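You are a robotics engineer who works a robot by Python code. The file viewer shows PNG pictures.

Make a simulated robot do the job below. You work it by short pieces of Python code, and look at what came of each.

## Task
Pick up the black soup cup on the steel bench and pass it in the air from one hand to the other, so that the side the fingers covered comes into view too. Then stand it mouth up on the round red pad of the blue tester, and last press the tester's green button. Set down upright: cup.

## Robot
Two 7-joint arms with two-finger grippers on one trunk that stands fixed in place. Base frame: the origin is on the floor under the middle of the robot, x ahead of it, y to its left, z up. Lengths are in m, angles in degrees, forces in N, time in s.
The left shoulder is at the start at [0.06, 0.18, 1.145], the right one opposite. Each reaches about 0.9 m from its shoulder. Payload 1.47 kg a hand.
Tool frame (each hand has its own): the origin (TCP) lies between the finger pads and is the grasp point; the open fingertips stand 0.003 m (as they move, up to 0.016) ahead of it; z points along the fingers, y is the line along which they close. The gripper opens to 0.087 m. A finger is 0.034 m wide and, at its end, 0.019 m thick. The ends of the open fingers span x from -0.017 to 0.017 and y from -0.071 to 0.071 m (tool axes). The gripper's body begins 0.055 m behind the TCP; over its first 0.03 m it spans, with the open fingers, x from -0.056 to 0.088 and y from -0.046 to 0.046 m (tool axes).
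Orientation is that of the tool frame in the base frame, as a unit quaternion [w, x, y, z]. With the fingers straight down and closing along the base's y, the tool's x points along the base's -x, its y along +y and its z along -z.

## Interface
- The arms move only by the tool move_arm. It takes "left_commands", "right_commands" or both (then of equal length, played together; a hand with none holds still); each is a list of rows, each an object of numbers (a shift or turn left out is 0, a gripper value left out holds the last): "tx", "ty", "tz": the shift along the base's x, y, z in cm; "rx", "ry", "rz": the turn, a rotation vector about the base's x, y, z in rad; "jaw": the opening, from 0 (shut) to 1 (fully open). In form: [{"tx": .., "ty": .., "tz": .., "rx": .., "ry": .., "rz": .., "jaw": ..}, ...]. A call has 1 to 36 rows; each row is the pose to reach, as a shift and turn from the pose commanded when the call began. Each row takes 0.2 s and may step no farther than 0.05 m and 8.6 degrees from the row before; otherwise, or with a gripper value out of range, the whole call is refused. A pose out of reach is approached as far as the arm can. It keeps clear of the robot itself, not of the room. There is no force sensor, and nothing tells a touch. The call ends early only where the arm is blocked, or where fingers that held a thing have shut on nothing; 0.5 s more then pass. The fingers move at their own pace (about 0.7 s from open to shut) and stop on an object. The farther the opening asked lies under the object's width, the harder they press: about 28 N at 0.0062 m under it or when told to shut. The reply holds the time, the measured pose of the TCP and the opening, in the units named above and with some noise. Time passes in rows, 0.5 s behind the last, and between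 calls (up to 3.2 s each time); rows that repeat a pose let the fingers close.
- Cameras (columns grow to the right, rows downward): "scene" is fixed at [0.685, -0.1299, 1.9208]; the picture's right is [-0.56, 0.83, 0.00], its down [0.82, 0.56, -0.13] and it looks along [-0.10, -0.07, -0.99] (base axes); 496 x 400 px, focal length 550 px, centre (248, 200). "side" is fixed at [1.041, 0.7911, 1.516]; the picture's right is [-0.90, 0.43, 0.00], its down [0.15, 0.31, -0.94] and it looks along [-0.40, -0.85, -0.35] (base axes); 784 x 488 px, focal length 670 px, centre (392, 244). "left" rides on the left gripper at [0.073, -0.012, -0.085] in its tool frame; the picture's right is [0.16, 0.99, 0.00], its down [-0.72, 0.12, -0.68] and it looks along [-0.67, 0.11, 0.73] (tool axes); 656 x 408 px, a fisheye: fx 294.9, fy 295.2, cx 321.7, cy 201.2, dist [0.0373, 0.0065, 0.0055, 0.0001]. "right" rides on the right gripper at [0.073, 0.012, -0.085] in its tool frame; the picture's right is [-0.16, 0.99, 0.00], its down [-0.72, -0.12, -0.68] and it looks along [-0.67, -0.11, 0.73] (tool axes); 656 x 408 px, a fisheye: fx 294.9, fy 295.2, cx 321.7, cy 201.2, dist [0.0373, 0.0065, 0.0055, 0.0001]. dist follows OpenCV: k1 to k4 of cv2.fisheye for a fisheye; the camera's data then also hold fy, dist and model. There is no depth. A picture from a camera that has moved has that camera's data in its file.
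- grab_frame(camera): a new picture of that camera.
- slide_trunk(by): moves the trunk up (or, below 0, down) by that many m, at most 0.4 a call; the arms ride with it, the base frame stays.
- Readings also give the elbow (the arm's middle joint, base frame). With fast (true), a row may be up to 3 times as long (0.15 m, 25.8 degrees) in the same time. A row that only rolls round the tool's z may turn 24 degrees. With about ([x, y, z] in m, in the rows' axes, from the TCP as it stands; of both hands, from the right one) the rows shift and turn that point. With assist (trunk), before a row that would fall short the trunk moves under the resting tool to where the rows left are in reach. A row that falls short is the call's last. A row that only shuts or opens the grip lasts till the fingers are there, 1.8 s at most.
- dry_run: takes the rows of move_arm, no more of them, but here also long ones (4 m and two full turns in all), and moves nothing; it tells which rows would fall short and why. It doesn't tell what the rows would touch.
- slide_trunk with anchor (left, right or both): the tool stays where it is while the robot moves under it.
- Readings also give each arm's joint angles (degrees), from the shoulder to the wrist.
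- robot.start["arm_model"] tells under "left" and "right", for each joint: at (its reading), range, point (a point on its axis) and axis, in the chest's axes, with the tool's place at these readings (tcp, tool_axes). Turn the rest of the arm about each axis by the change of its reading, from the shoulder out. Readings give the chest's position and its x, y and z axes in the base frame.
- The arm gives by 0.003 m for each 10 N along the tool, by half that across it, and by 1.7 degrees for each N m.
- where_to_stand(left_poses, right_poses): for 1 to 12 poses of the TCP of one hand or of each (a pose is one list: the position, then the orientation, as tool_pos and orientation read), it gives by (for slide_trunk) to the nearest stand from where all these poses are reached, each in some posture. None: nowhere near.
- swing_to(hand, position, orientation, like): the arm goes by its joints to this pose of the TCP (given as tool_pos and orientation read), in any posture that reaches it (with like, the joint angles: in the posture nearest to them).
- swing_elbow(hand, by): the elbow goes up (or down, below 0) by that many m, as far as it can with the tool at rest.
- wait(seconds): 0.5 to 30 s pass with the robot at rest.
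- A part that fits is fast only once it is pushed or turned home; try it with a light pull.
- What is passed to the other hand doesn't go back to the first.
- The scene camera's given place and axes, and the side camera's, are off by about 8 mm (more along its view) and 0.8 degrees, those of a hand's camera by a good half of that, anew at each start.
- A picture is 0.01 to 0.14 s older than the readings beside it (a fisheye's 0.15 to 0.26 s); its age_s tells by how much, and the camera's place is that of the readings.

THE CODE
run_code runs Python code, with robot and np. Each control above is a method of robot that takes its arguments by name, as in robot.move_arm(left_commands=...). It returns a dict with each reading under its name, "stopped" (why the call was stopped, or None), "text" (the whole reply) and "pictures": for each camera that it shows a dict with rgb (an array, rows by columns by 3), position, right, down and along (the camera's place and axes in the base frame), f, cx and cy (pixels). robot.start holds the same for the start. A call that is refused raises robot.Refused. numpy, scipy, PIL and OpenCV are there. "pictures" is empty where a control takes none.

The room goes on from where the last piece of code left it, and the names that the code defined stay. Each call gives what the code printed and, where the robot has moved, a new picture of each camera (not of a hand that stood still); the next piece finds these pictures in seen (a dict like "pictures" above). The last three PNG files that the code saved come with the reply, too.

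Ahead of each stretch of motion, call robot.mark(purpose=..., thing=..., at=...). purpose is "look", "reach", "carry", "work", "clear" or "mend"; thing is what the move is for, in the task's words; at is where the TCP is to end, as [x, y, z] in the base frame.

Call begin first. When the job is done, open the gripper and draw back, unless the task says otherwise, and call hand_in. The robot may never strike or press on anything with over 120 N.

Request:
begin()

```text
The code runs in /workdir/runs/start0.
t: 0.0
left_tool_pos: [0.463, 0.044, 1.3172]
left_orientation: [-0.001, 0.0, 1.0, 0.0]
left_grip_width: 0.0868
left_joint angles: [-29.6, 16.7, 3.3, 86.9, -17.7, 87.8, 35.3]
left_elbow: [0.1814, 0.229, 1.4873]
right_tool_pos: [0.432, -0.3827, 1.2577]
right_orientation: [0.0, 0.0, 1.0, 0.0]
right_grip_width: 0.0867
right_joint angles: [14.1, 0.9, 1.3, 96.5, -20.0, 78.6, -9.6]
right_elbow: [0.1001, -0.3145, 1.4829]
trunk travel left (down, up): [-0.144, 0.086]
chest position: [0.0301, -0.0003, 1.1446]
chest axes: [[1.0, -0.0002, 0.0], [0.0002, 1.0, 0.0], [0.0, 0.0, 1.0]]
at 0 s; pictures: scene, right, left, side
```

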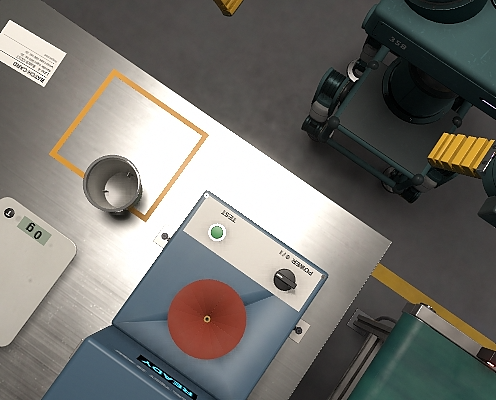

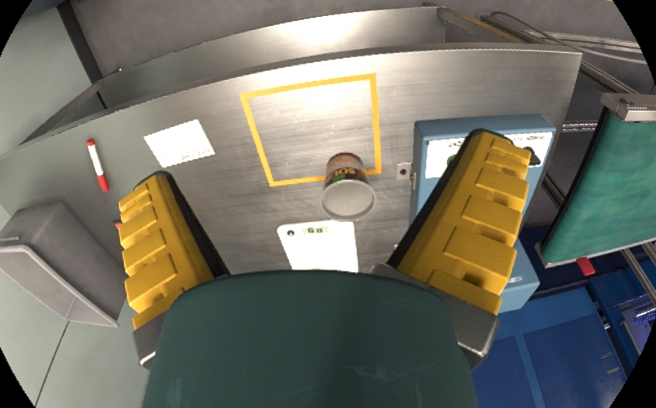

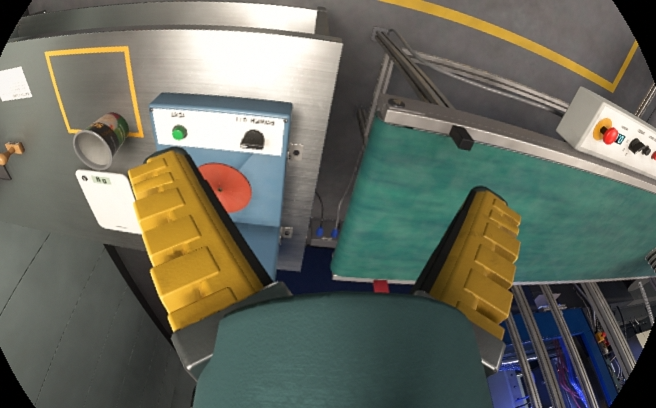

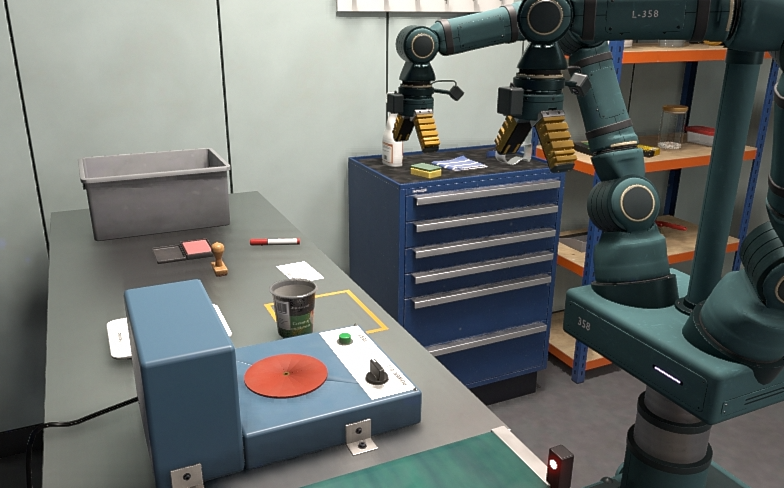

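```python
from PIL import Image
import json
S=robot.start
print(S.keys())
for k,v in S['pictures'].items():
    print(k,{a:(b if a!='rgb' else b.shape) for a,b in v.items()})
    Image.fromarray(v['rgb']).save(f'start_{k}.jpg',quality=98)
print(S['arm_model'])
def crop(p,box,s,name):
    im=Image.fromarray(p['rgb']).crop(box); im=im.resize((im.width*s,im.height*s),Image.LANCZOS); im.save(name)
P=S['pictures']
crop(P['scene'],(60,130,340,380),4,'a.png')
crop(P['side'],(220,250,440,440),5,'b.png')
crop(P['right'],(290,130,410,240),8,'c.png')
```

```text
dict_keys(['stopped', 'text', 't', 'left_tool_pos', 'left_orientation', 'left_grip_width', 'left_joint angles', 'left_elbow', 'right_tool_pos', 'right_orientation', 'right_grip_width', 'right_joint angles', 'right_elbow', 'trunk travel left (down, up)', 'chest position', 'chest axes', 'pictures', 'arm_model'])
scene {'position': array([ 0.685 , -0.1299,  1.9208]), 'right': array([-0.5616,  0.8274,  0.    ]), 'down': array([ 0.8208,  0.5571, -0.1259]), 'along': array([-0.1042, -0.0707, -0.992 ]), 'f': 549.5, 'cx': 248.0, 'cy': 200.0, 'age_s': 0.107, 'rgb': (400, 496, 3)}
right {'position': array([ 0.3574, -0.3706,  1.3423]), 'right': array([ 0.1582,  0.9874, -0.    ]), 'down': array([ 0.7237, -0.1159,  0.6802]), 'along': array([ 0.6716, -0.1077, -0.733 ]), 'f': 294.9, 'cx': 321.7, 'cy': 201.2, 'fy': 295.2, 'dist': array([0.0373, 0.0065, 0.0055, 0.0001]), 'model': 'fisheye', 'age_s': 0.209, 'rgb': (408, 656, 3)}
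left {'position': array([0.3899, 0.0303, 1.4024]), 'right': array([-0.1574,  0.9875,  0.001 ]), 'down': array([0.7238, 0.1147, 0.6805]), 'along': array([ 0.6718,  0.1079, -0.7329]), 'f': 294.9, 'cx': 321.7, 'cy': 201.2, 'fy': 295.2, 'dist': array([0.0373, 0.0065, 0.0055, 0.0001]), 'model': 'fisheye', 'age_s': 0.179, 'rgb': (408, 656, 3)}
side {'position': array([1.041 , 0.7911, 1.516 ]), 'right': array([-0.904 ,  0.4275,  0.    ]), 'down': array([ 0.1488,  0.3147, -0.9374]), 'along': array([-0.4007, -0.8475, -0.3482]), 'f': 670.4, 'cx': 392.0, 'cy': 244.0, 'age_s': 0.062, 'rgb': (488, 784, 3)}
{'left': {'at': [-29.56, 16.72, 3.34, 86.87, -17.72, 87.77, 35.3], 'range': [[-129.0, 129.0], [-84.0, 118.0], [-147.0, 147.0], [2.0, 147.0], [-164.0, 164.0], [-115.0, 115.0], [-172.0, 172.0]], 'point': [[0.03, 0.1229, -0.1556], [0.03, 0.1797, 0.0], [0.0573, 0.201, 0.1036], [0.1512, 0.2286, 0.3418], [0.2466, 0.175, 0.3734], [0.4329, 0.043, 0.3645], [0.4329, 0.043, 0.2945]], 'axis': [[0.0, 0.3429, 0.9394], [0.4934, 0.8171, -0.2983], [-0.2502, -0.1951, -0.9484], [0.5411, 0.7841, -0.304], [-0.8153, 0.5777, 0.0388], [0.5781, 0.8159, 0.0001], [-0.0001, 0.0, 1.0]], 'slides': [False, False, False, False, False, False, False], 'tcp': [0.4329, 0.043, 0.1721], 'tool_axes': [[-1.0, 0.0003, -0.0001], [0.0003, 1.0, 0.0], [0.0001, 0.0, -1.0]]}, 'right': {'at': [14.15, 0.89, 1.26, 96.55, -19.96, 78.62, -9.58], 'range': [[-129.0, 129.0], [-84.0, 118.0], [-147.0, 147.0], [2.0, 147.0], [-164.0, 164.0], [-115.0, 115.0], [-172.0, 172.0]], 'point': [[0.03, -0.1229, -0.1556], [0.03, -0.1797, 0.0], [0.0316, -0.2175, 0.1024], [0.072, -0.3135, 0.338], [0.1807, -0.3448, 0.3514], [0.4016, -0.3821, 0.3063], [0.4016, -0.3821, 0.2363]], 'axis': [[0.0, 0.3429, -0.9394], [0.2444, 0.9109, 0.3325], [0.015, -0.3464,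 0.938], [0.223, 0.9156, 0.3346], [0.9666, -0.1633, -0.1974], [0.1666, 0.986, 0.0], [0.0, 0.0, -1.0]], 'slides': [False, False, False, False, False, False, False], 'tcp': [0.4016, -0.3821, 0.1139], 'tool_axes': [[-1.0, 0.0002, 0.0], [0.0002, 1.0, 0.0], [0.0, 0.0, -1.0]]}}
at 0 s; pictures: a.png, b.png, c.png
```

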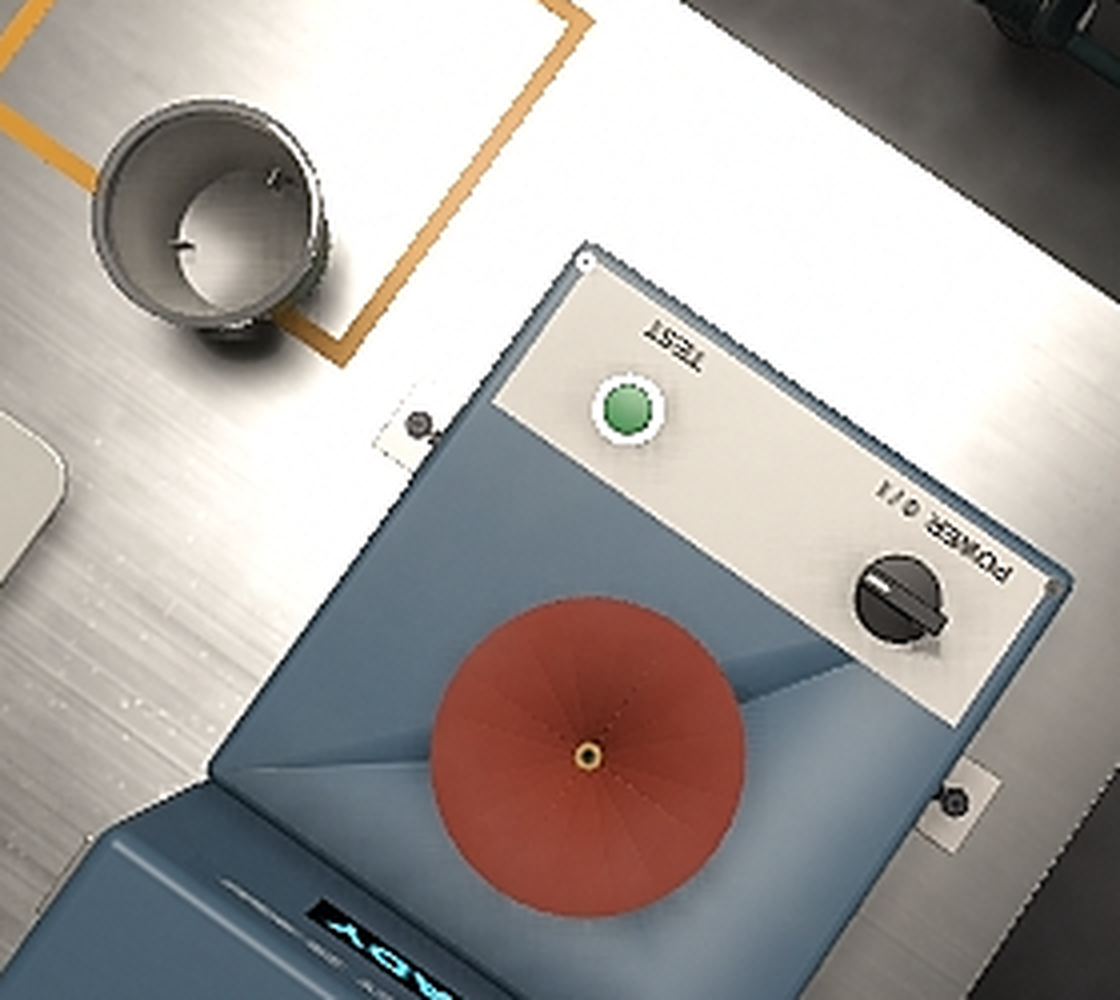

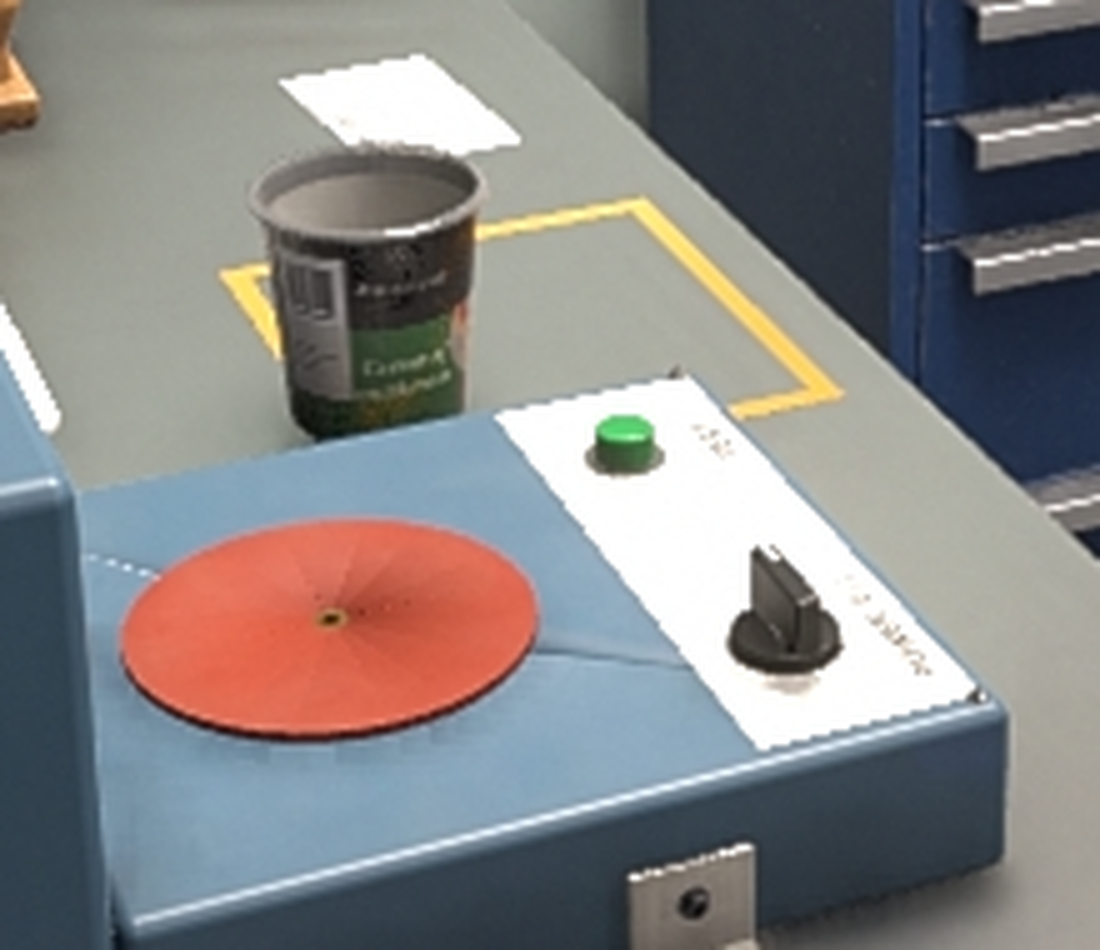

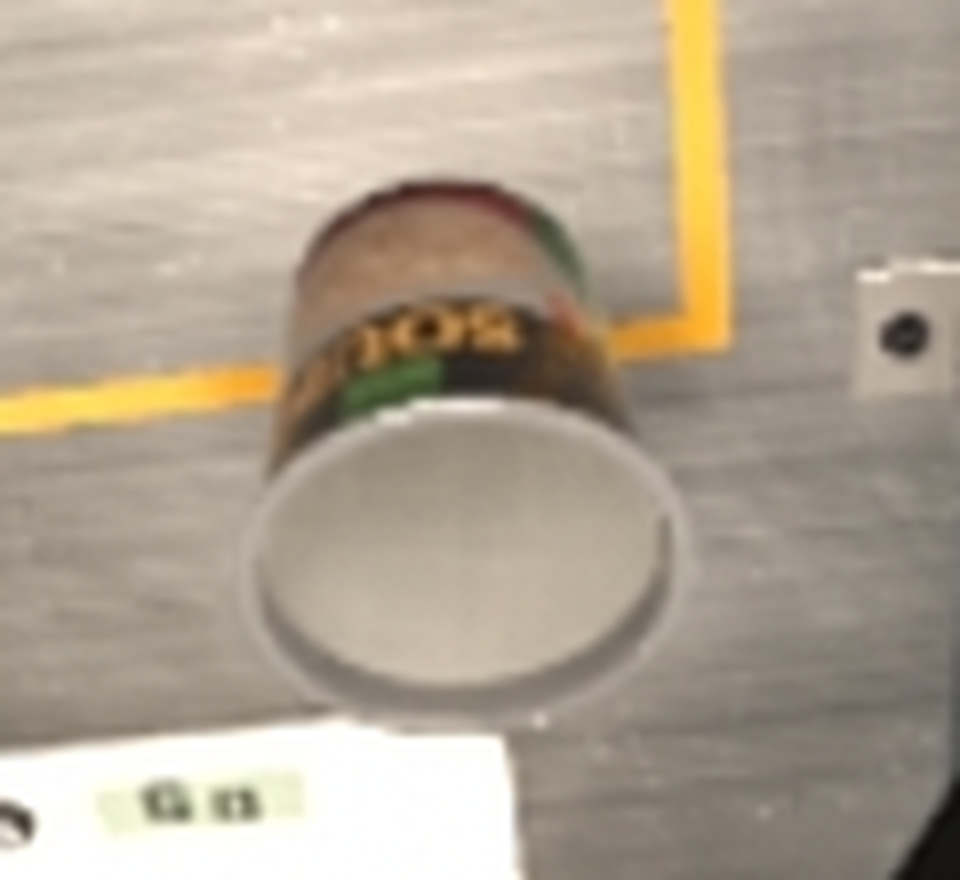

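```python
def avg(cam,n=6):
    fr=[robot.grab_frame(camera=cam)['pictures'][cam] for i in range(n)]
    p=dict(fr[-1]); p['rgb']=np.mean([f['rgb'].astype(float) for f in fr],0).round().astype(np.uint8); return p
P0={c:avg(c) for c in ['scene','side','left','right']}
crop(P0['right'],(130,50,430,270),4,'a.png')
crop(P0['left'],(30,30,330,250),4,'b.png')
crop(P0['scene'],(0,0,300,270),4,'c.png')
```

```text
at 0 s; pictures: a.png, b.png, c.png
```

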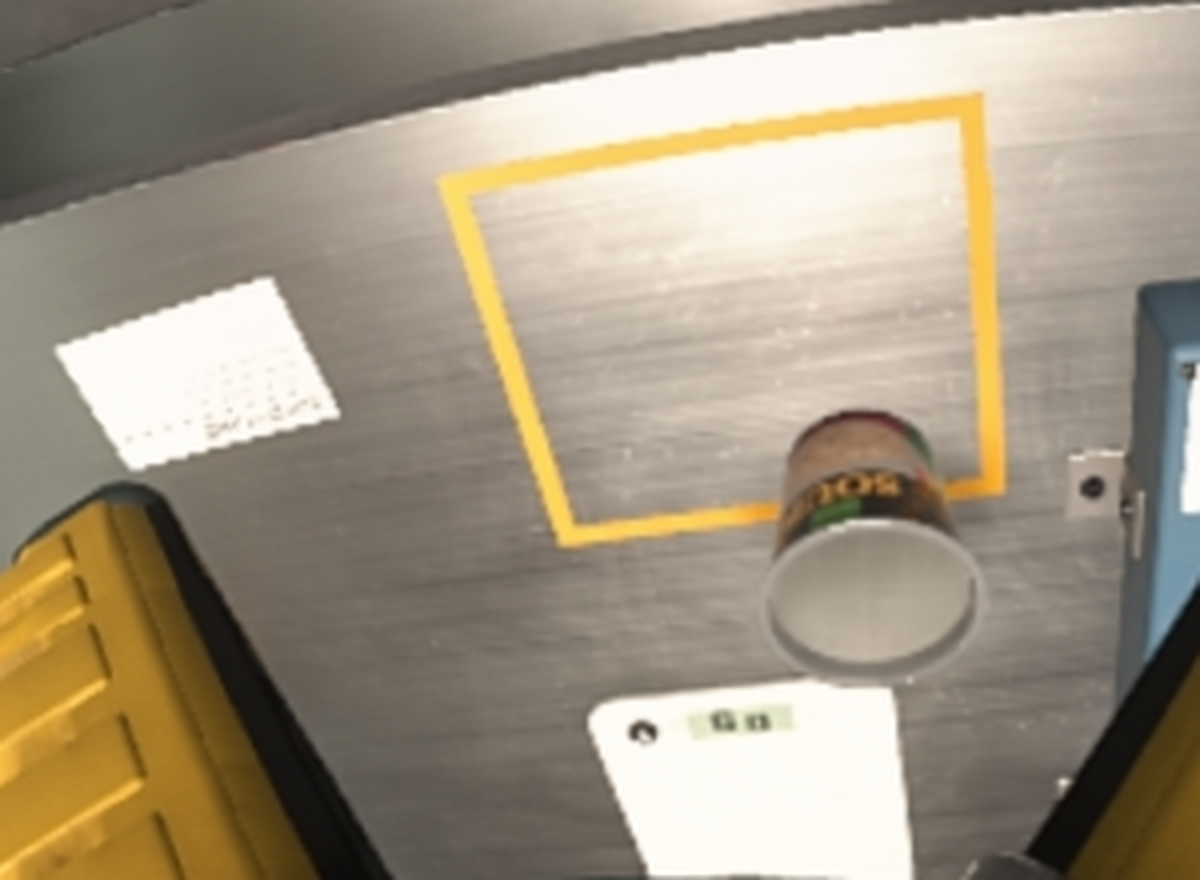

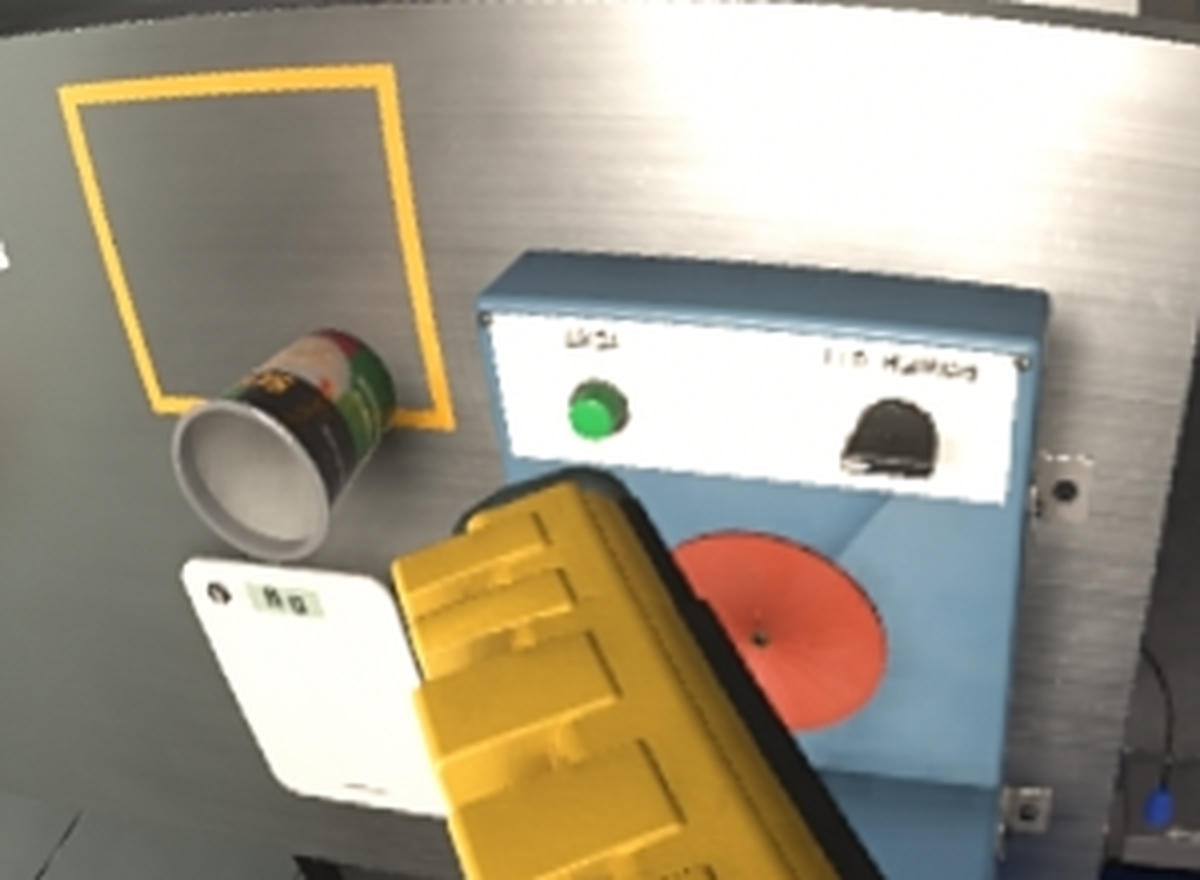

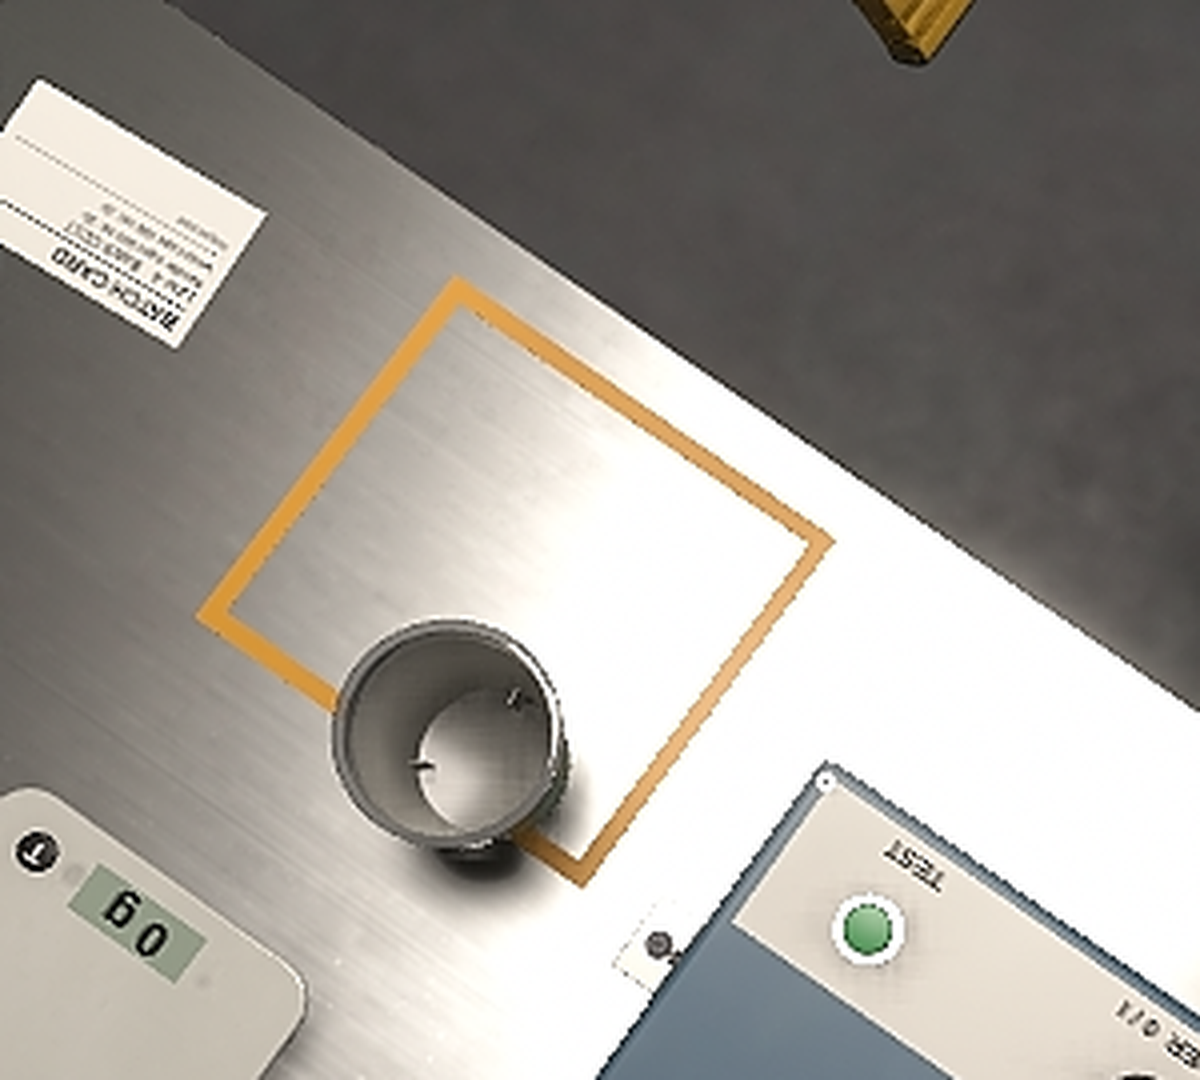

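```python
import cv2
from scipy.spatial.transform import Rotation as Rot, Slerp
from scipy.optimize import least_squares
def camR(p):
    M=np.array([p['right'],p['down'],p['along']],float).T
    u,s,vt=np.linalg.svd(M); return u@vt
def pose(p,d=None):
    R=camR(p); t=np.array(p['position'],float)
    if d is not None:
        t=t+R@d[:3]; R=R@Rot.from_rotvec(d[3:6]).as_matrix()
    return R,t
def proj(p,X,d=None):
    R,t=pose(p,d); Y=(np.atleast_2d(X)-t)@R
    if p.get('model')=='fisheye':
        r=np.hypot(Y[:,0],Y[:,1])+1e-12; th=np.arctan2(r,Y[:,2]); k=p['dist']
        td=th*(1+k[0]*th**2+k[1]*th**4+k[2]*th**6+k[3]*th**8)
        return np.c_[p['f']*td*Y[:,0]/r+p['cx']+.5,p['fy']*td*Y[:,1]/r+p['cy']+.5]
    return np.c_[p['f']*Y[:,0]/Y[:,2]+p['cx'],p['f']*Y[:,1]/Y[:,2]+p['cy']]
def ray(p,uv,d=None):
    R,t=pose(p,d)
    if p.get('model')=='fisheye':
        a=(uv[0]-p['cx']-.5)/p['f']; b=(uv[1]-p['cy']-.5)/p['fy']; td=np.hypot(a,b); th=td;k=p['dist']
        for i in range(20): th=td/(1+k[0]*th**2+k[1]*th**4+k[2]*th**6+k[3]*th**8)
        v=np.array([np.sin(th)*a/td,np.sin(th)*b/td,np.cos(th)])
    else:
        v=np.array([(uv[0]-p['cx'])/p['f'],(uv[1]-p['cy'])/p['f'],1]); v/=np.linalg.norm(v)
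    return t,R@v
def onz(p,uv,z,d=None):
    t,v=ray(p,uv,d); return t+v*(z-t[2])/v[2]
sc=lambda x,y:('scene',(x/4,y/4)); sc1=lambda x,y:('scene',(x/4+60,y/4+130))
ri=lambda x,y:('right',(x/4+130,y/4+50)); le=lambda x,y:('left',(x/4+30,y/4+30)); si=lambda x,y:('side',(x/5+220,y/5+250))
obs={'A':[sc(457,275),ri(438,177),le(58,88),si(642,197)],
'B':[sc(836,541),ri(983,92),le(393,64),si(846,395)],
'C':[sc(583,889),ri(1005,493),le(455,430)],
'D':[sc(195,615),ri(560,548),le(155,412),si(218,272)],
'E':[sc(268,214),ri(272,277),si(522,141)],
'F':[sc(40,79),ri(54,348),si(422,54)],
'G':[sc(176,349),ri(341,415)],
'H':[ri(133,471),si(278,81)],
'btn':[sc(868,929),le(592,415),si(625,428)],
'pad':[sc1(588,756),le(760,637),si(331,618)],
'bolt1':[sc(658,944),ri(1092,487)],
'bolt2':[sc1(955,802),le(1065,490)],
'T':[sc(37,851),ri(642,732),le(218,594)],
's1':[sc(826,780),le(486,318),si(675,373),ri(1187,371)],
's2':[sc1(1052,587),le(1021,363),si(976,695)],
'p3':[sc(733,920),le(513,455),si(495,413)],
'p4':[sc1(955,727),le(1003,504),si(762,750)]}
def tri(rs):
    A=np.zeros((3,3));b=np.zeros(3)
    for t,v in rs:
        M=np.eye(3)-np.outer(v,v);A+=M;b+=M@t
    return np.linalg.solve(A,b)
cams=['scene','side','left','right']
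views={c:(c,P0[c]) for c in cams}
def BA(obs,flat='ABCDEFGH'):
    names=list(obs)
    X0=np.array([tri([ray(views[c][1],uv) for c,uv in obs[n]]) for n in names])
    def res(x):
        D=dict(zip(cams,x[:24].reshape(4,6))); X=x[25:].reshape(-1,3); r=[]
        for n,Xi in zip(names,X):
            for c,uv in obs[n]: r+=list((proj(views[c][1],Xi,D[views[c][0]])[0]-uv)/0.4)
            if len(n)==1 and n in flat: r.append((Xi[2]-x[24])/0.0005)
        for c in cams:
            s=1 if c in('scene','side') else .55
            r+=list(D[c][:3]/(np.array([.005,.005,.008])*s))+list(D[c][3:]/(np.radians(.5)*s))
        return np.array(r)
    o=least_squares(res,np.r_[np.zeros(24),X0[0,2],X0.ravel()],loss='soft_l1')
    C=np.linalg.inv(o.jac.T@o.jac); sd=np.sqrt(np.diag(C))
    D=dict(zip(cams,o.x[:24].reshape(4,6))); X=dict(zip(names,o.x[25:].reshape(-1,3)))
    print('cost',o.cost,'bench',o.x[24],sd[24])
    for c in cams: print(c,(D[c][:3]*1000).round(1),np.degrees(D[c][3:]).round(2))
    for i,n in enumerate(names): print(n,X[n].round(4),(sd[25+3*i:28+3*i]*1000).round(1),[np.round(proj(views[c][1],X[n],D[views[c][0]])[0]-uv,1).tolist() for c,uv in obs[n]])
    return D,X,o.x[24]
D,X,zb=BA(obs)
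```

```text
cost 19.770759665662673 bench 0.8936894516780733 0.005180634803257479
scene [-0.9  1.5 18.4] [-0.61  1.02 -0.61]
side [ 2.5  2.5 -7.8] [ 0.71  0.22 -0.19]
left [-1.3 -1.6 -4.7] [ 0.21 -0.2   0.51]
right [ 0.7  2.7 -0.1] [-0.22 -0.03  0.02]
A [ 0.5166 -0.5325  0.8937] [4.  4.3 5.2] [[-0.3, -0.1], [0.1, 0.1], [0.1, -0.1], [0.3, -0.0]]
B [ 0.5177 -0.3111  0.8936] [3.7 3.  5.1] [[0.4, -0.5], [0.0, 0.1], [0.1, 0.2], [-0.3, -0.1]]
C [ 0.7187 -0.3122  0.8938] [4.5 3.1 5.2] [[0.0, 0.2], [-0.2, 0.0], [0.1, -0.3]]
D [ 0.7176 -0.5343  0.8938] [4.7 4.4 5.2] [[-0.1, 0.2], [0.1, -0.3], [-0.3, -0.1], [-0.1, 0.0]]
E [ 0.5438 -0.6222  0.8936] [4.2 5.  5.2] [[0.1, 0.3], [-0.1, -0.1], [-0.1, -0.4]]
F [ 0.5516 -0.7511  0.8937] [4.5 6.2 5.2] [[0.0, -0.2], [0.1, 0.0], [-0.1, 0.0]]
G [ 0.6208 -0.6179  0.8937] [4.5 5.  5.2] [[0.2, 0.1], [-0.2, 0.1]]
H [ 0.6292 -0.7448  0.8937] [4.7 6.3 5.2] [[-0.0, 0.0], [0.0, 0.1]]
btn [ 0.6603 -0.1904  0.966 ] [3.8 2.6 4.4] [[0.1, -0.4], [-0.0, 0.5], [0.0, 0.2]]
pad [ 0.7892 -0.1208  0.9593] [4.4 2.7 4.4] [[0.2, -0.4], [-0.0, 0.6], [-0.1, 0.2]]
bolt1 [ 0.7192 -0.2692  0.8964] [4.4 3.  5.4] [[0.1, 0.0], [-0.1, 0.0]]
bolt2 [0.7201 0.0272 0.8978] [4.2 3.2 5.2] [[0.0, 0.0], [-0.0, -0.0]]
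T [ 0.8431 -0.5203  0.9113] [5.4 4.4 5.5] [[-0.0, -0.0], [0.0, 0.1], [0.1, -0.1]]
s1 [ 0.6187 -0.2434  0.9549] [3.8 2.7 4.6] [[-0.4, 0.1], [-0.3, 0.0], [0.4, 0.2], [0.2, -0.1]]
s2 [0.6201 0.0021 0.956 ] [3.6 2.9 4.4] [[0.0, 0.2], [-0.3, -0.0], [0.1, 0.0]]
p3 [ 0.6908 -0.241   0.9557] [4.  2.8 4.5] [[-0.2, 0.1], [0.2, -0.1], [0.1, -0.1]]
p4 [6.924e-01 5.000e-04 9.555e-01] [3.9 3.  4.4] [[-0.1, 0.1], [0.4, -0.4], [-0.2, -0.2]]
at 0 s; pictures: none, as the robot has not moved
```

```python
rim=[sc(449,618),sc(332,735),sc(449,850),sc(565,735),sc(366,652),sc(532,653),sc(367,817),
 ri(757,606),ri(986,596),ri(868,518),ri(872,685),
 le(171,455),le(331,510),le(225,398),le(280,562),
 si(248,200),si(488,183),si(375,144),si(365,241)]
base=[ri(858,409),ri(800,435),ri(915,425),le(330,329),le(385,362),le(397,395),si(293,424),si(312,438)]
ang=np.linspace(0,2*np.pi,721)
def circ(c,r): return np.c_[c[0]+r*np.cos(ang),c[1]+r*np.sin(ang),np.full_like(ang,c[2])]
def cres(c,r,pts):
    out=[]
    for cam,uv in pts:
        q=proj(views[cam][1],circ(c,r),D[views[cam][0]]).astype(np.float32)
        out.append(cv2.pointPolygonTest(q.reshape(-1,1,2),(float(uv[0]),float(uv[1])),True))
    return np.array(out)
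o=least_squares(lambda x:cres(x[:3],x[3],rim),[.71,-.38,1.0,.048],diff_step=1e-3); print(o.x,o.fun.round(1)); RIM=o.x
o=least_squares(lambda x:cres([x[0],x[1],zb],x[2],base),[.71,-.38,.038],diff_step=1e-3); print(o.x,o.fun.round(1)); BASE=o.x
o=least_squares(lambda x:cres([RIM[0],RIM[1],zb],x[0],base),[.038],diff_step=1e-3); print(o.x,o.fun.round(1))
print('pad r',np.linalg.norm(onz(P0['scene'],sc1(745,756)[1],X['pad'][2],D['scene'])-X['pad']))
print('btn r',np.linalg.norm(onz(P0['scene'],sc(893,929)[1],X['btn'][2],D['scene'])-X['btn']))
print('tower corner',tri([ray(P0['scene'],sc1(116,842)[1],D['scene']),ray(P0['side'],(200,281),D['side'])]))
def over(p,d,curves,box,s,name):
    im=Image.fromarray(p['rgb']).crop(box); im=np.array(im.resize((im.width*s,im.height*s),Image.LANCZOS))
    for cv in curves:
        q=(proj(p,cv,d)-box[:2])*s
        if len(q)==1: cv2.circle(im,tuple(q[0].round().astype(int).tolist()),4,(255,0,255),-1)
        else: cv2.polylines(im,[q.round().astype(np.int32)],False,(0,255,255),1,cv2.LINE_AA)
    Image.fromarray(im).save(name)
cv=[circ(RIM[:3],RIM[3]),circ([RIM[0],RIM[1],zb],o.x[0])]
over(P0['side'],D['side'],cv,(255,265,335,350),11,'a.png')
over(P0['left'],D['left'],cv,(60,100,145,180),11,'b.png')
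over(P0['right'],D['right'],cv,(305,140,390,230),11,'c.png')
```

```text
[ 0.69399821 -0.38020199  0.98943493  0.04813046] [-0.1  0.1 -0.9 -0.5 -0.3  0.1 -0.1 -0.1  0.9  0.4  0.5 -0.5 -0.4  0.1
 -0.7  1.2  0.1  0.3 -0.3]
[ 0.69400628 -0.37997508  0.03464281] [ 0.2 -0.2 -0.1  0.2 -0.1 -0.   0.   0.1]
[0.03469067] [ 0.2 -0.1 -0.2  0.2 -0.2 -0.1  0.   0.1]
pad r 0.06583120652576381
btn r 0.010466691584758932
tower corner [ 0.89279516 -0.24307309  1.09232263]
at 0 s; pictures: a.png, b.png, c.png
```

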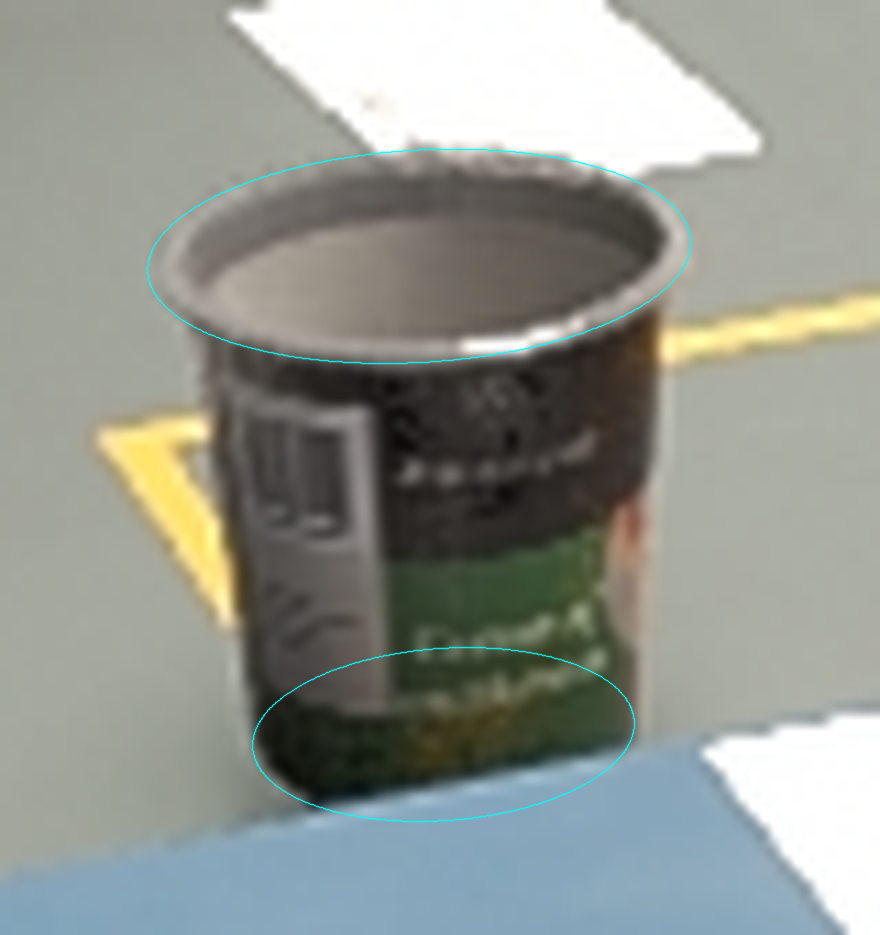

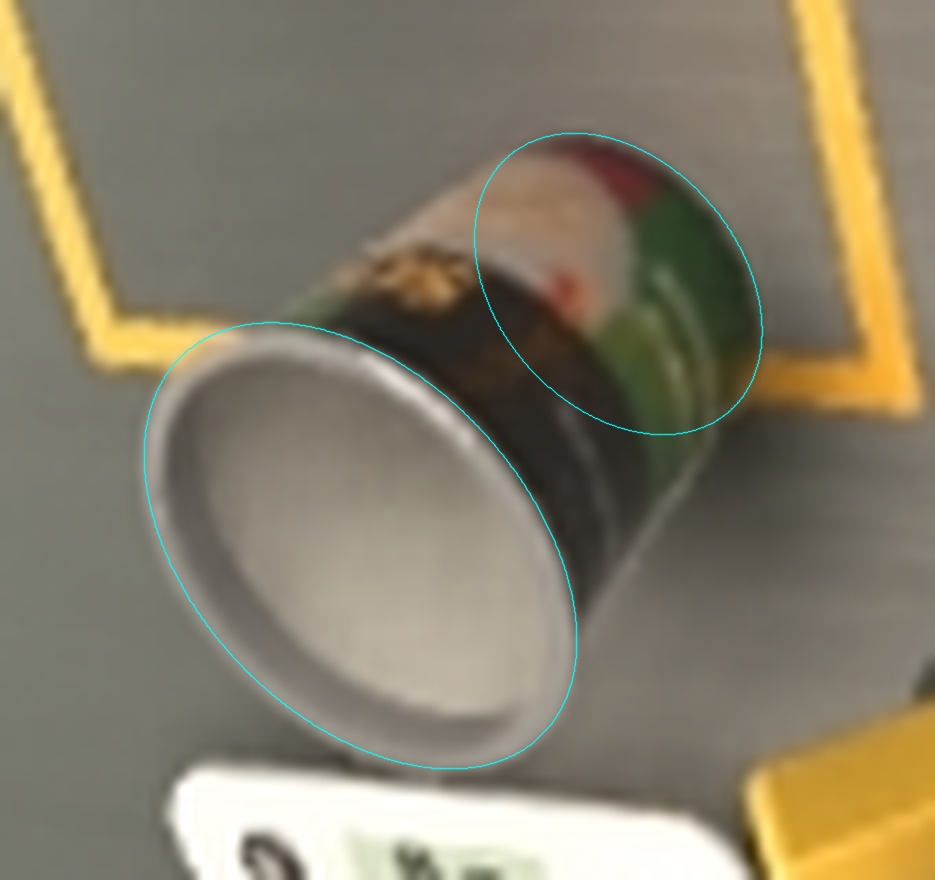

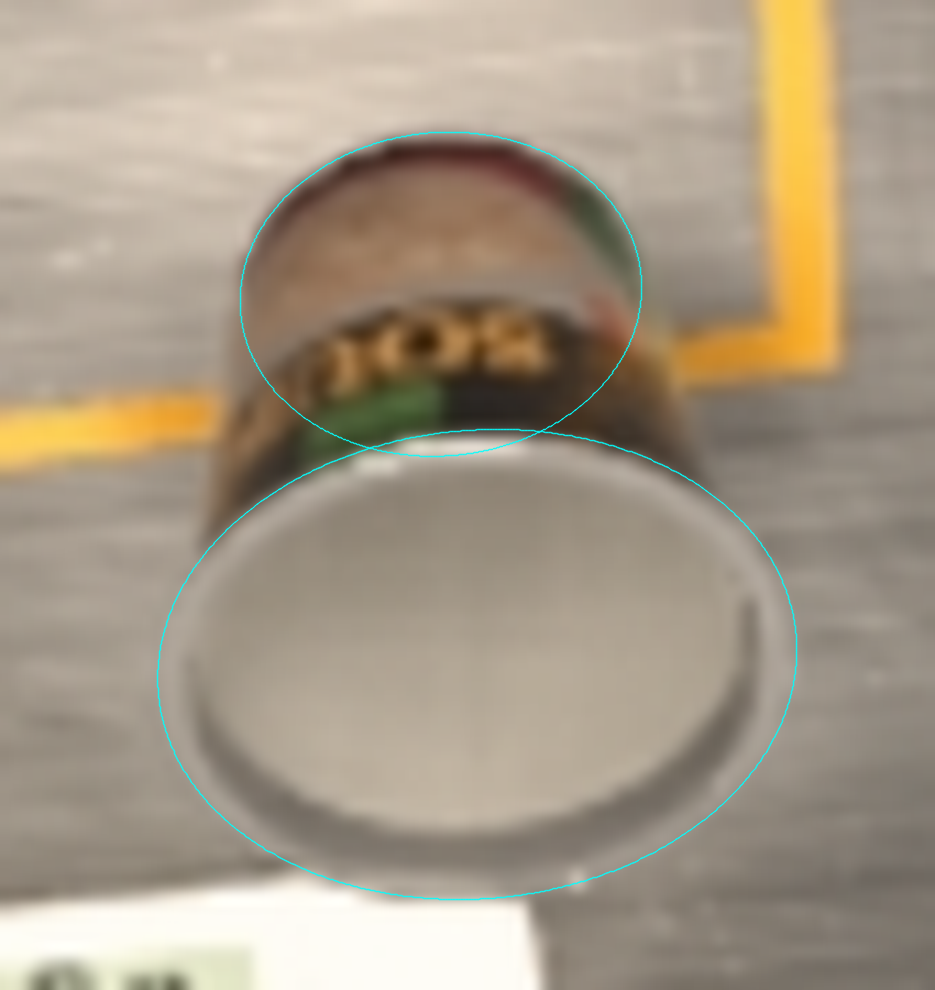

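```python
crop(P0['side'],(370,0,620,190),5,'a.png')
crop(P0['scene'],(396,100,496,220),8,'b.png')
crop(P0['right'],(0,0,656,408),2,'c.png')
```

```text
at 0 s; pictures: a.png, b.png, c.png
```

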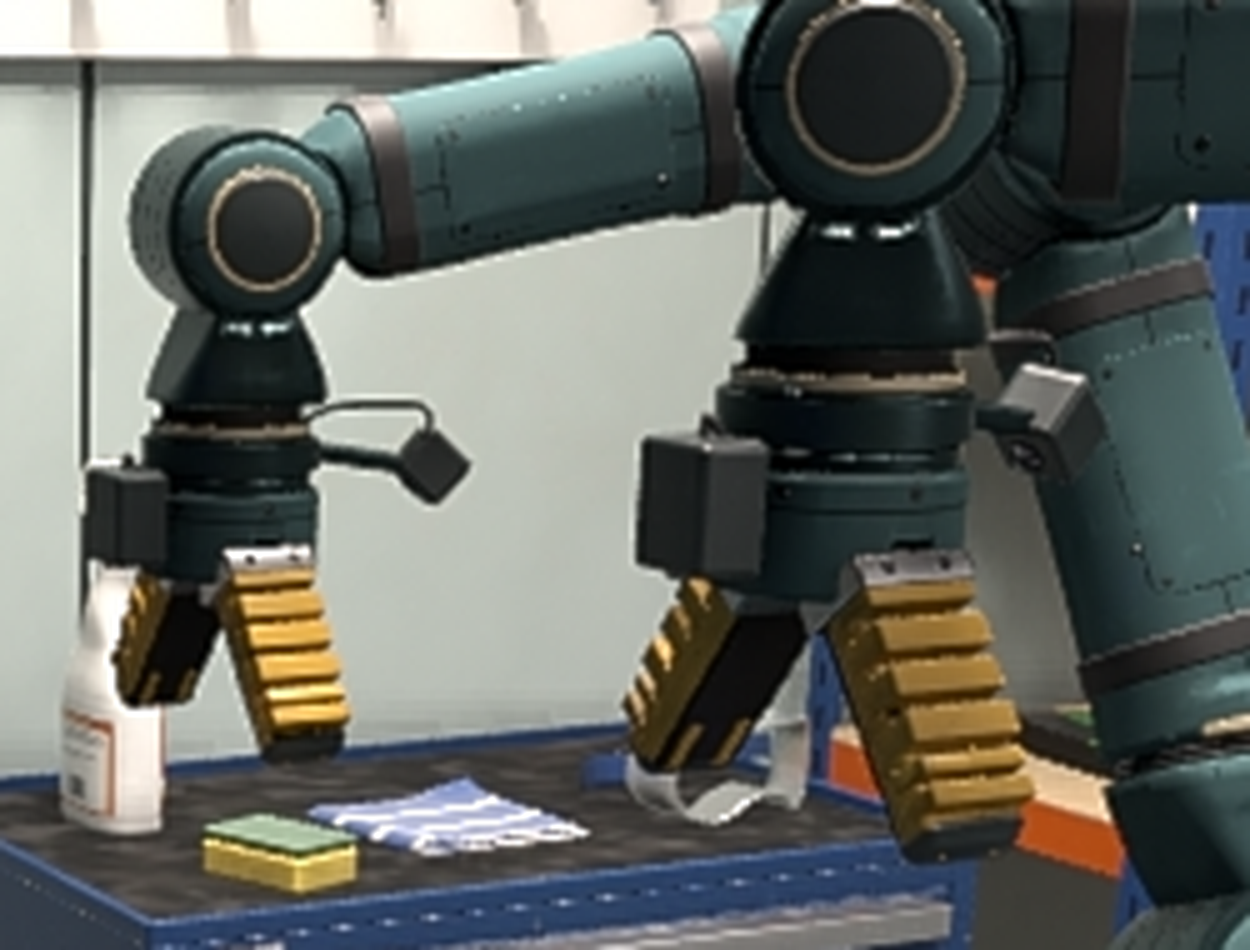

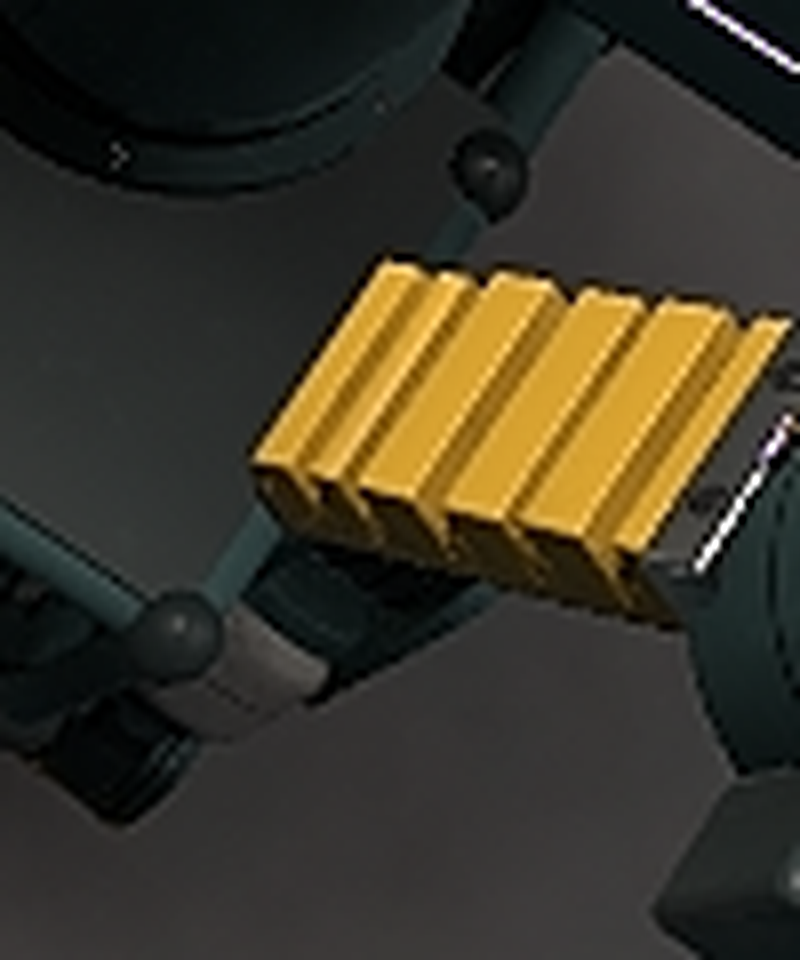

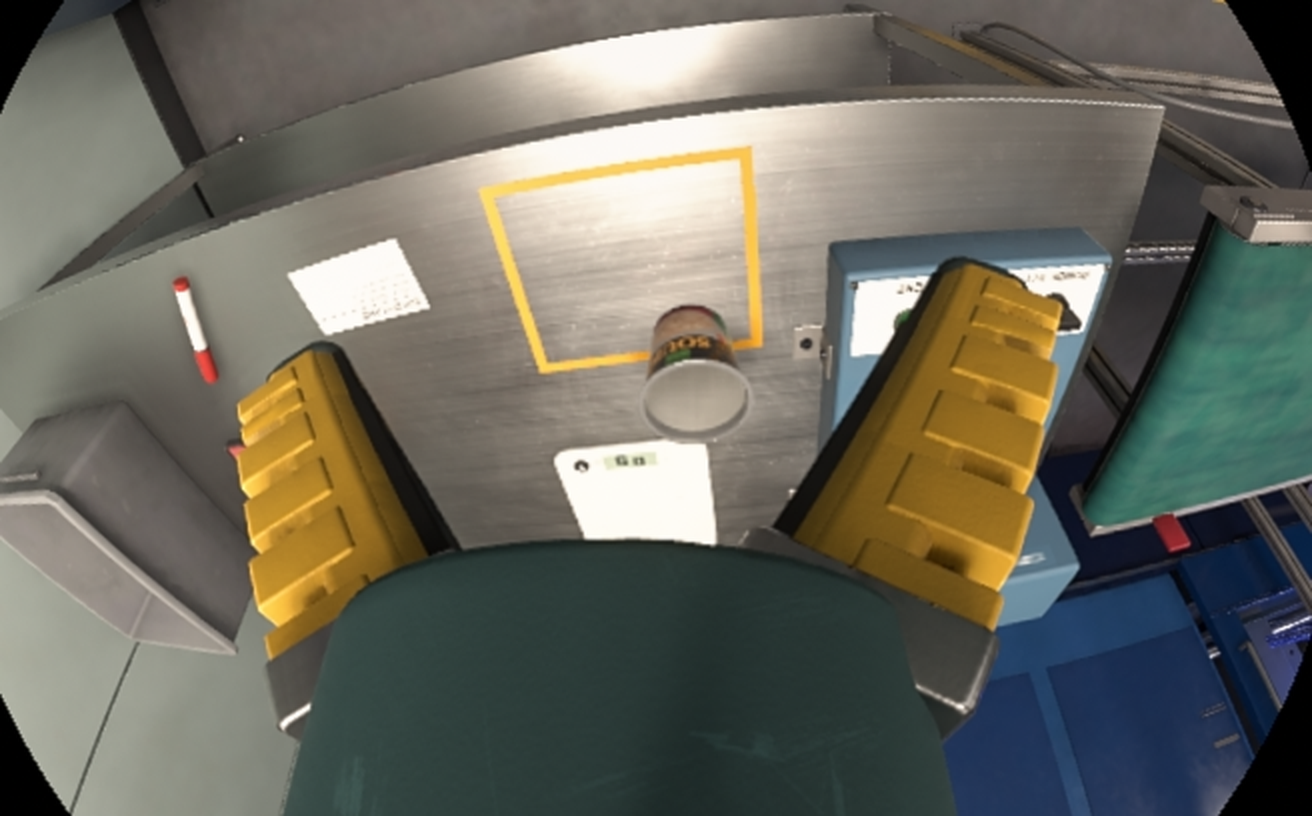

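```python
def Q2R(q): return Rot.from_quat([q[1],q[2],q[3],q[0]])
def R2Q(R): q=R.as_quat(); return [float(q[3]),float(q[0]),float(q[1]),float(q[2])]
def toolpt(p,d,st,h,uv,x=0.017):
    t,v=ray(p,uv,d); R=Q2R(st[h+'_orientation']); t=R.inv().apply(t-np.array(st[h+'_tool_pos'])); v=R.inv().apply(v)
    return t+v*(x-t[0])/v[0]
for uv in [(338,350),(455,548),(938,270),(775,527),(300,348),(1010,275)]:
    print(uv,toolpt(P0['right'],D['right'],S,'right',np.array(uv)/2).round(4),toolpt(P0['right'],None,S,'right',np.array(uv)/2).round(4))
AM=S['arm_model']
def FK(h,q,chest=np.array(S['chest position'])):
    m=AM[h]; R=np.eye(3); t=np.zeros(3); pts=[];axs=[]
    for i in range(7):
        p=np.array(m['point'][i]); a=np.array(m['axis'][i]); a=a/np.linalg.norm(a)
        pts.append(R@p+t+chest); axs.append(R@a)
        Ri=Rot.from_rotvec(a*np.radians(q[i]-m['at'][i])).as_matrix()
        t=R@(p-Ri@p)+t; R=R@Ri
    return R@np.array(m['tcp'])+t+chest, Rot.from_matrix(R@np.array(m['tool_axes']).T), np.array(pts),np.array(axs)
for q4 in [2,10,20,30,40,50,60]:
    q=list(AM['left']['at']); q[3]=q4; pts=FK('left',q)[2]; print(q4,np.linalg.norm(pts[5]-pts[1]))
# wall radius profile from the side picture
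for uv in [(190,335),(205,420),(228,560),(250,730),(667,310),(660,450),(648,600),(640,720)]:
    t,v=ray(P0['side'],np.array(uv)/11+(255,265),D['side']); s=((RIM[:2]-t[:2])@v[:2])/(v[:2]@v[:2]); Y=t+s*v
    print(uv,round(np.linalg.norm(Y[:2]-RIM[:2]),4),round(Y[2]-zb,4))
def pinch(h,psi,al,be,depth=0.014,r=0.0405,toff=0.0):
    """tool pose relative to the rim centre (cup upright). be>0: wrist toward tool +x side"""
    sg=1 if h=='left' else -1   # tool y = sg*radial
    Rz=Rot.from_euler('z',psi-90*sg,degrees=True)
    R=Rz*Rot.from_euler('x',-sg*al,degrees=True)*Rot.from_euler('y',-be,degrees=True)*Q2R([0,0,1,0])
    return Rz.apply([toff,sg*r,-depth]),R
H=0.097
for h,c,a in [('right',np.r_[RIM[:2],zb+H],(255,14,20)),('left',X['pad']+[0,0,H],(112,14,25)),('left',X['pad']+[0,0,H],(100,14,25)),('left',X['pad']+[0,0,H],(105,5,30)),('left',X['pad']+[0,0,H],(115,14,20))]:
    p,R=pinch(h,*a); p=p+c; w=p-0.192*R.apply([0,0,1]); sh=np.array([.06,.18 if h=='left' else -.18,1.145])
    print(h,a,p.round(3),w.round(3),np.linalg.norm(w-sh).round(3),robot.where_to_stand(**{h+'_poses':[list(map(float,p))+R2Q(R)]})['text'])
```

```text
(338, 350) [ 0.017  -0.0586 -0.0001] [ 0.017  -0.0618  0.0056]
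(455, 548) [ 0.017  -0.0201 -0.0482] [ 0.017  -0.0216 -0.0447]
(938, 270) [ 0.017   0.0564 -0.0006] [0.017  0.0579 0.0052]
(775, 527) [ 0.017   0.0183 -0.049 ] [ 0.017   0.0183 -0.0455]
(300, 348) [ 0.017  -0.0706  0.0035] [ 0.017  -0.0743  0.0094]
(1010, 275) [ 0.017   0.0695 -0.004 ] [0.017  0.0716 0.0016]
2 0.7012300154648978
10 0.7039069256606659
20 0.7024381287328791
30 0.6956317969905099
40 0.6835399823155383
50 0.666255182936889
60 0.6439096829894926
(190, 335) 0.0414 0.0829
(205, 420) 0.0396 0.066
(228, 560) 0.037 0.038
(250, 730) 0.0349 0.0035
(667, 310) 0.0435 0.0823
(660, 450) 0.0413 0.0546
(648, 600) 0.0381 0.0246
(640, 720) 0.0358 0.0003
right (255, 14, 20) [ 0.684 -0.419  0.977] [ 0.609 -0.444  1.152] 0.609 by: 0.0
left (112, 14, 25) [ 0.774 -0.083  1.042] [ 0.683 -0.075  1.211] 0.676 by: None
left (100, 14, 25) [ 0.782 -0.081  1.042] [ 0.695 -0.054  1.211] 0.68 by: None
left (105, 5, 30) [ 0.779 -0.082  1.042] [ 0.682 -0.093  1.208] 0.682 by: None
left (115, 14, 20) [ 0.772 -0.084  1.042] [ 0.694 -0.072  1.217] 0.686 by: None
at 0 s; pictures: scene, side
```

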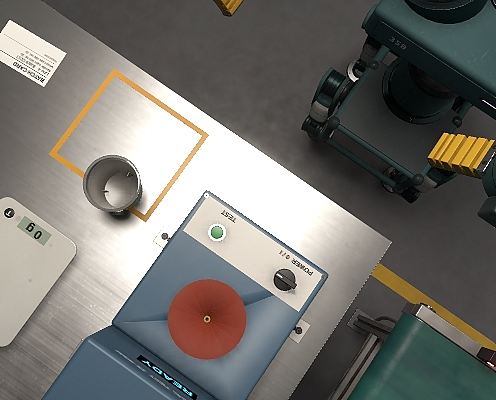

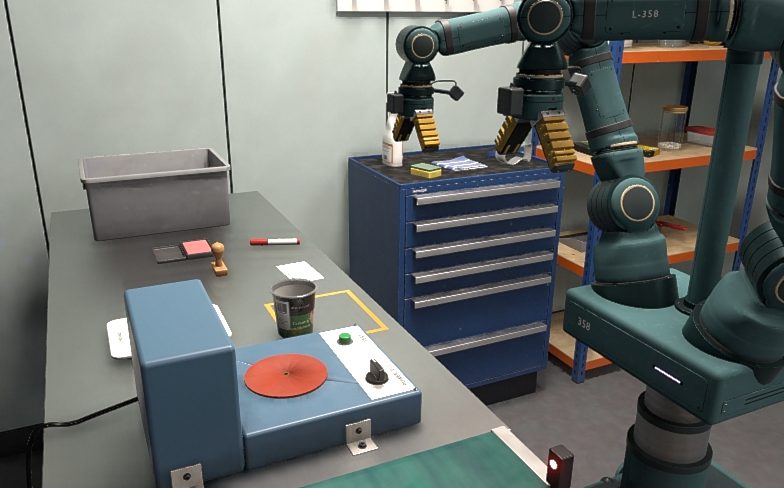

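```python
cmd={h:(np.array(S[h+'_tool_pos']),Q2R([0,0,1,0])) for h in('left','right')}
def row(h,p,R,jaw=None):
    d=(p-cmd[h][0])*100; r=(R*cmd[h][1].inv()).as_rotvec()
    o=dict(zip(['tx','ty','tz','rx','ry','rz'],map(float,np.r_[d,r])))
    if jaw is not None:o['jaw']=float(jaw)
    return o
c=X['pad']+[0,0,H]
for a in [(112,14,25),(112,14,30),(105,14,35),(100,14,40),(100,14,45),(100,14,55),(135,30,25),(155,40,0)]:
    h='left';p,R=pinch(h,*a); p=p+c; w=p-0.192*R.apply([0,0,1]); sh=np.array([.06,.18,1.145])
    o=robot.dry_run(left_commands=[row(h,p,R)])
    print(a,np.linalg.norm(w-sh).round(3),robot.where_to_stand(**{h+'_poses':[list(map(float,p))+R2Q(R)]})['text'],'|',o['text'])
print(o.keys())
```

```text
(112, 14, 25) 0.676 by: None | every row is in reach
(112, 14, 30) 0.666 by: 0.0 | every row is in reach
(105, 14, 35) 0.656 by: 0.0 | every row is in reach
(100, 14, 40) 0.645 by: 0.0 | every row is in reach
(100, 14, 45) 0.636 by: 0.0 | every row is in reach
(100, 14, 55) 0.621 by: 0.0 | every row is in reach
(135, 30, 25) 0.642 by: 0.0 | every row is in reach
(155, 40, 0) 0.627 by: 0.0 | every row is in reach
dict_keys(['stopped', 'text', 'every row is in reach', 'pictures'])
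at 0 s; pictures: scene, side
```

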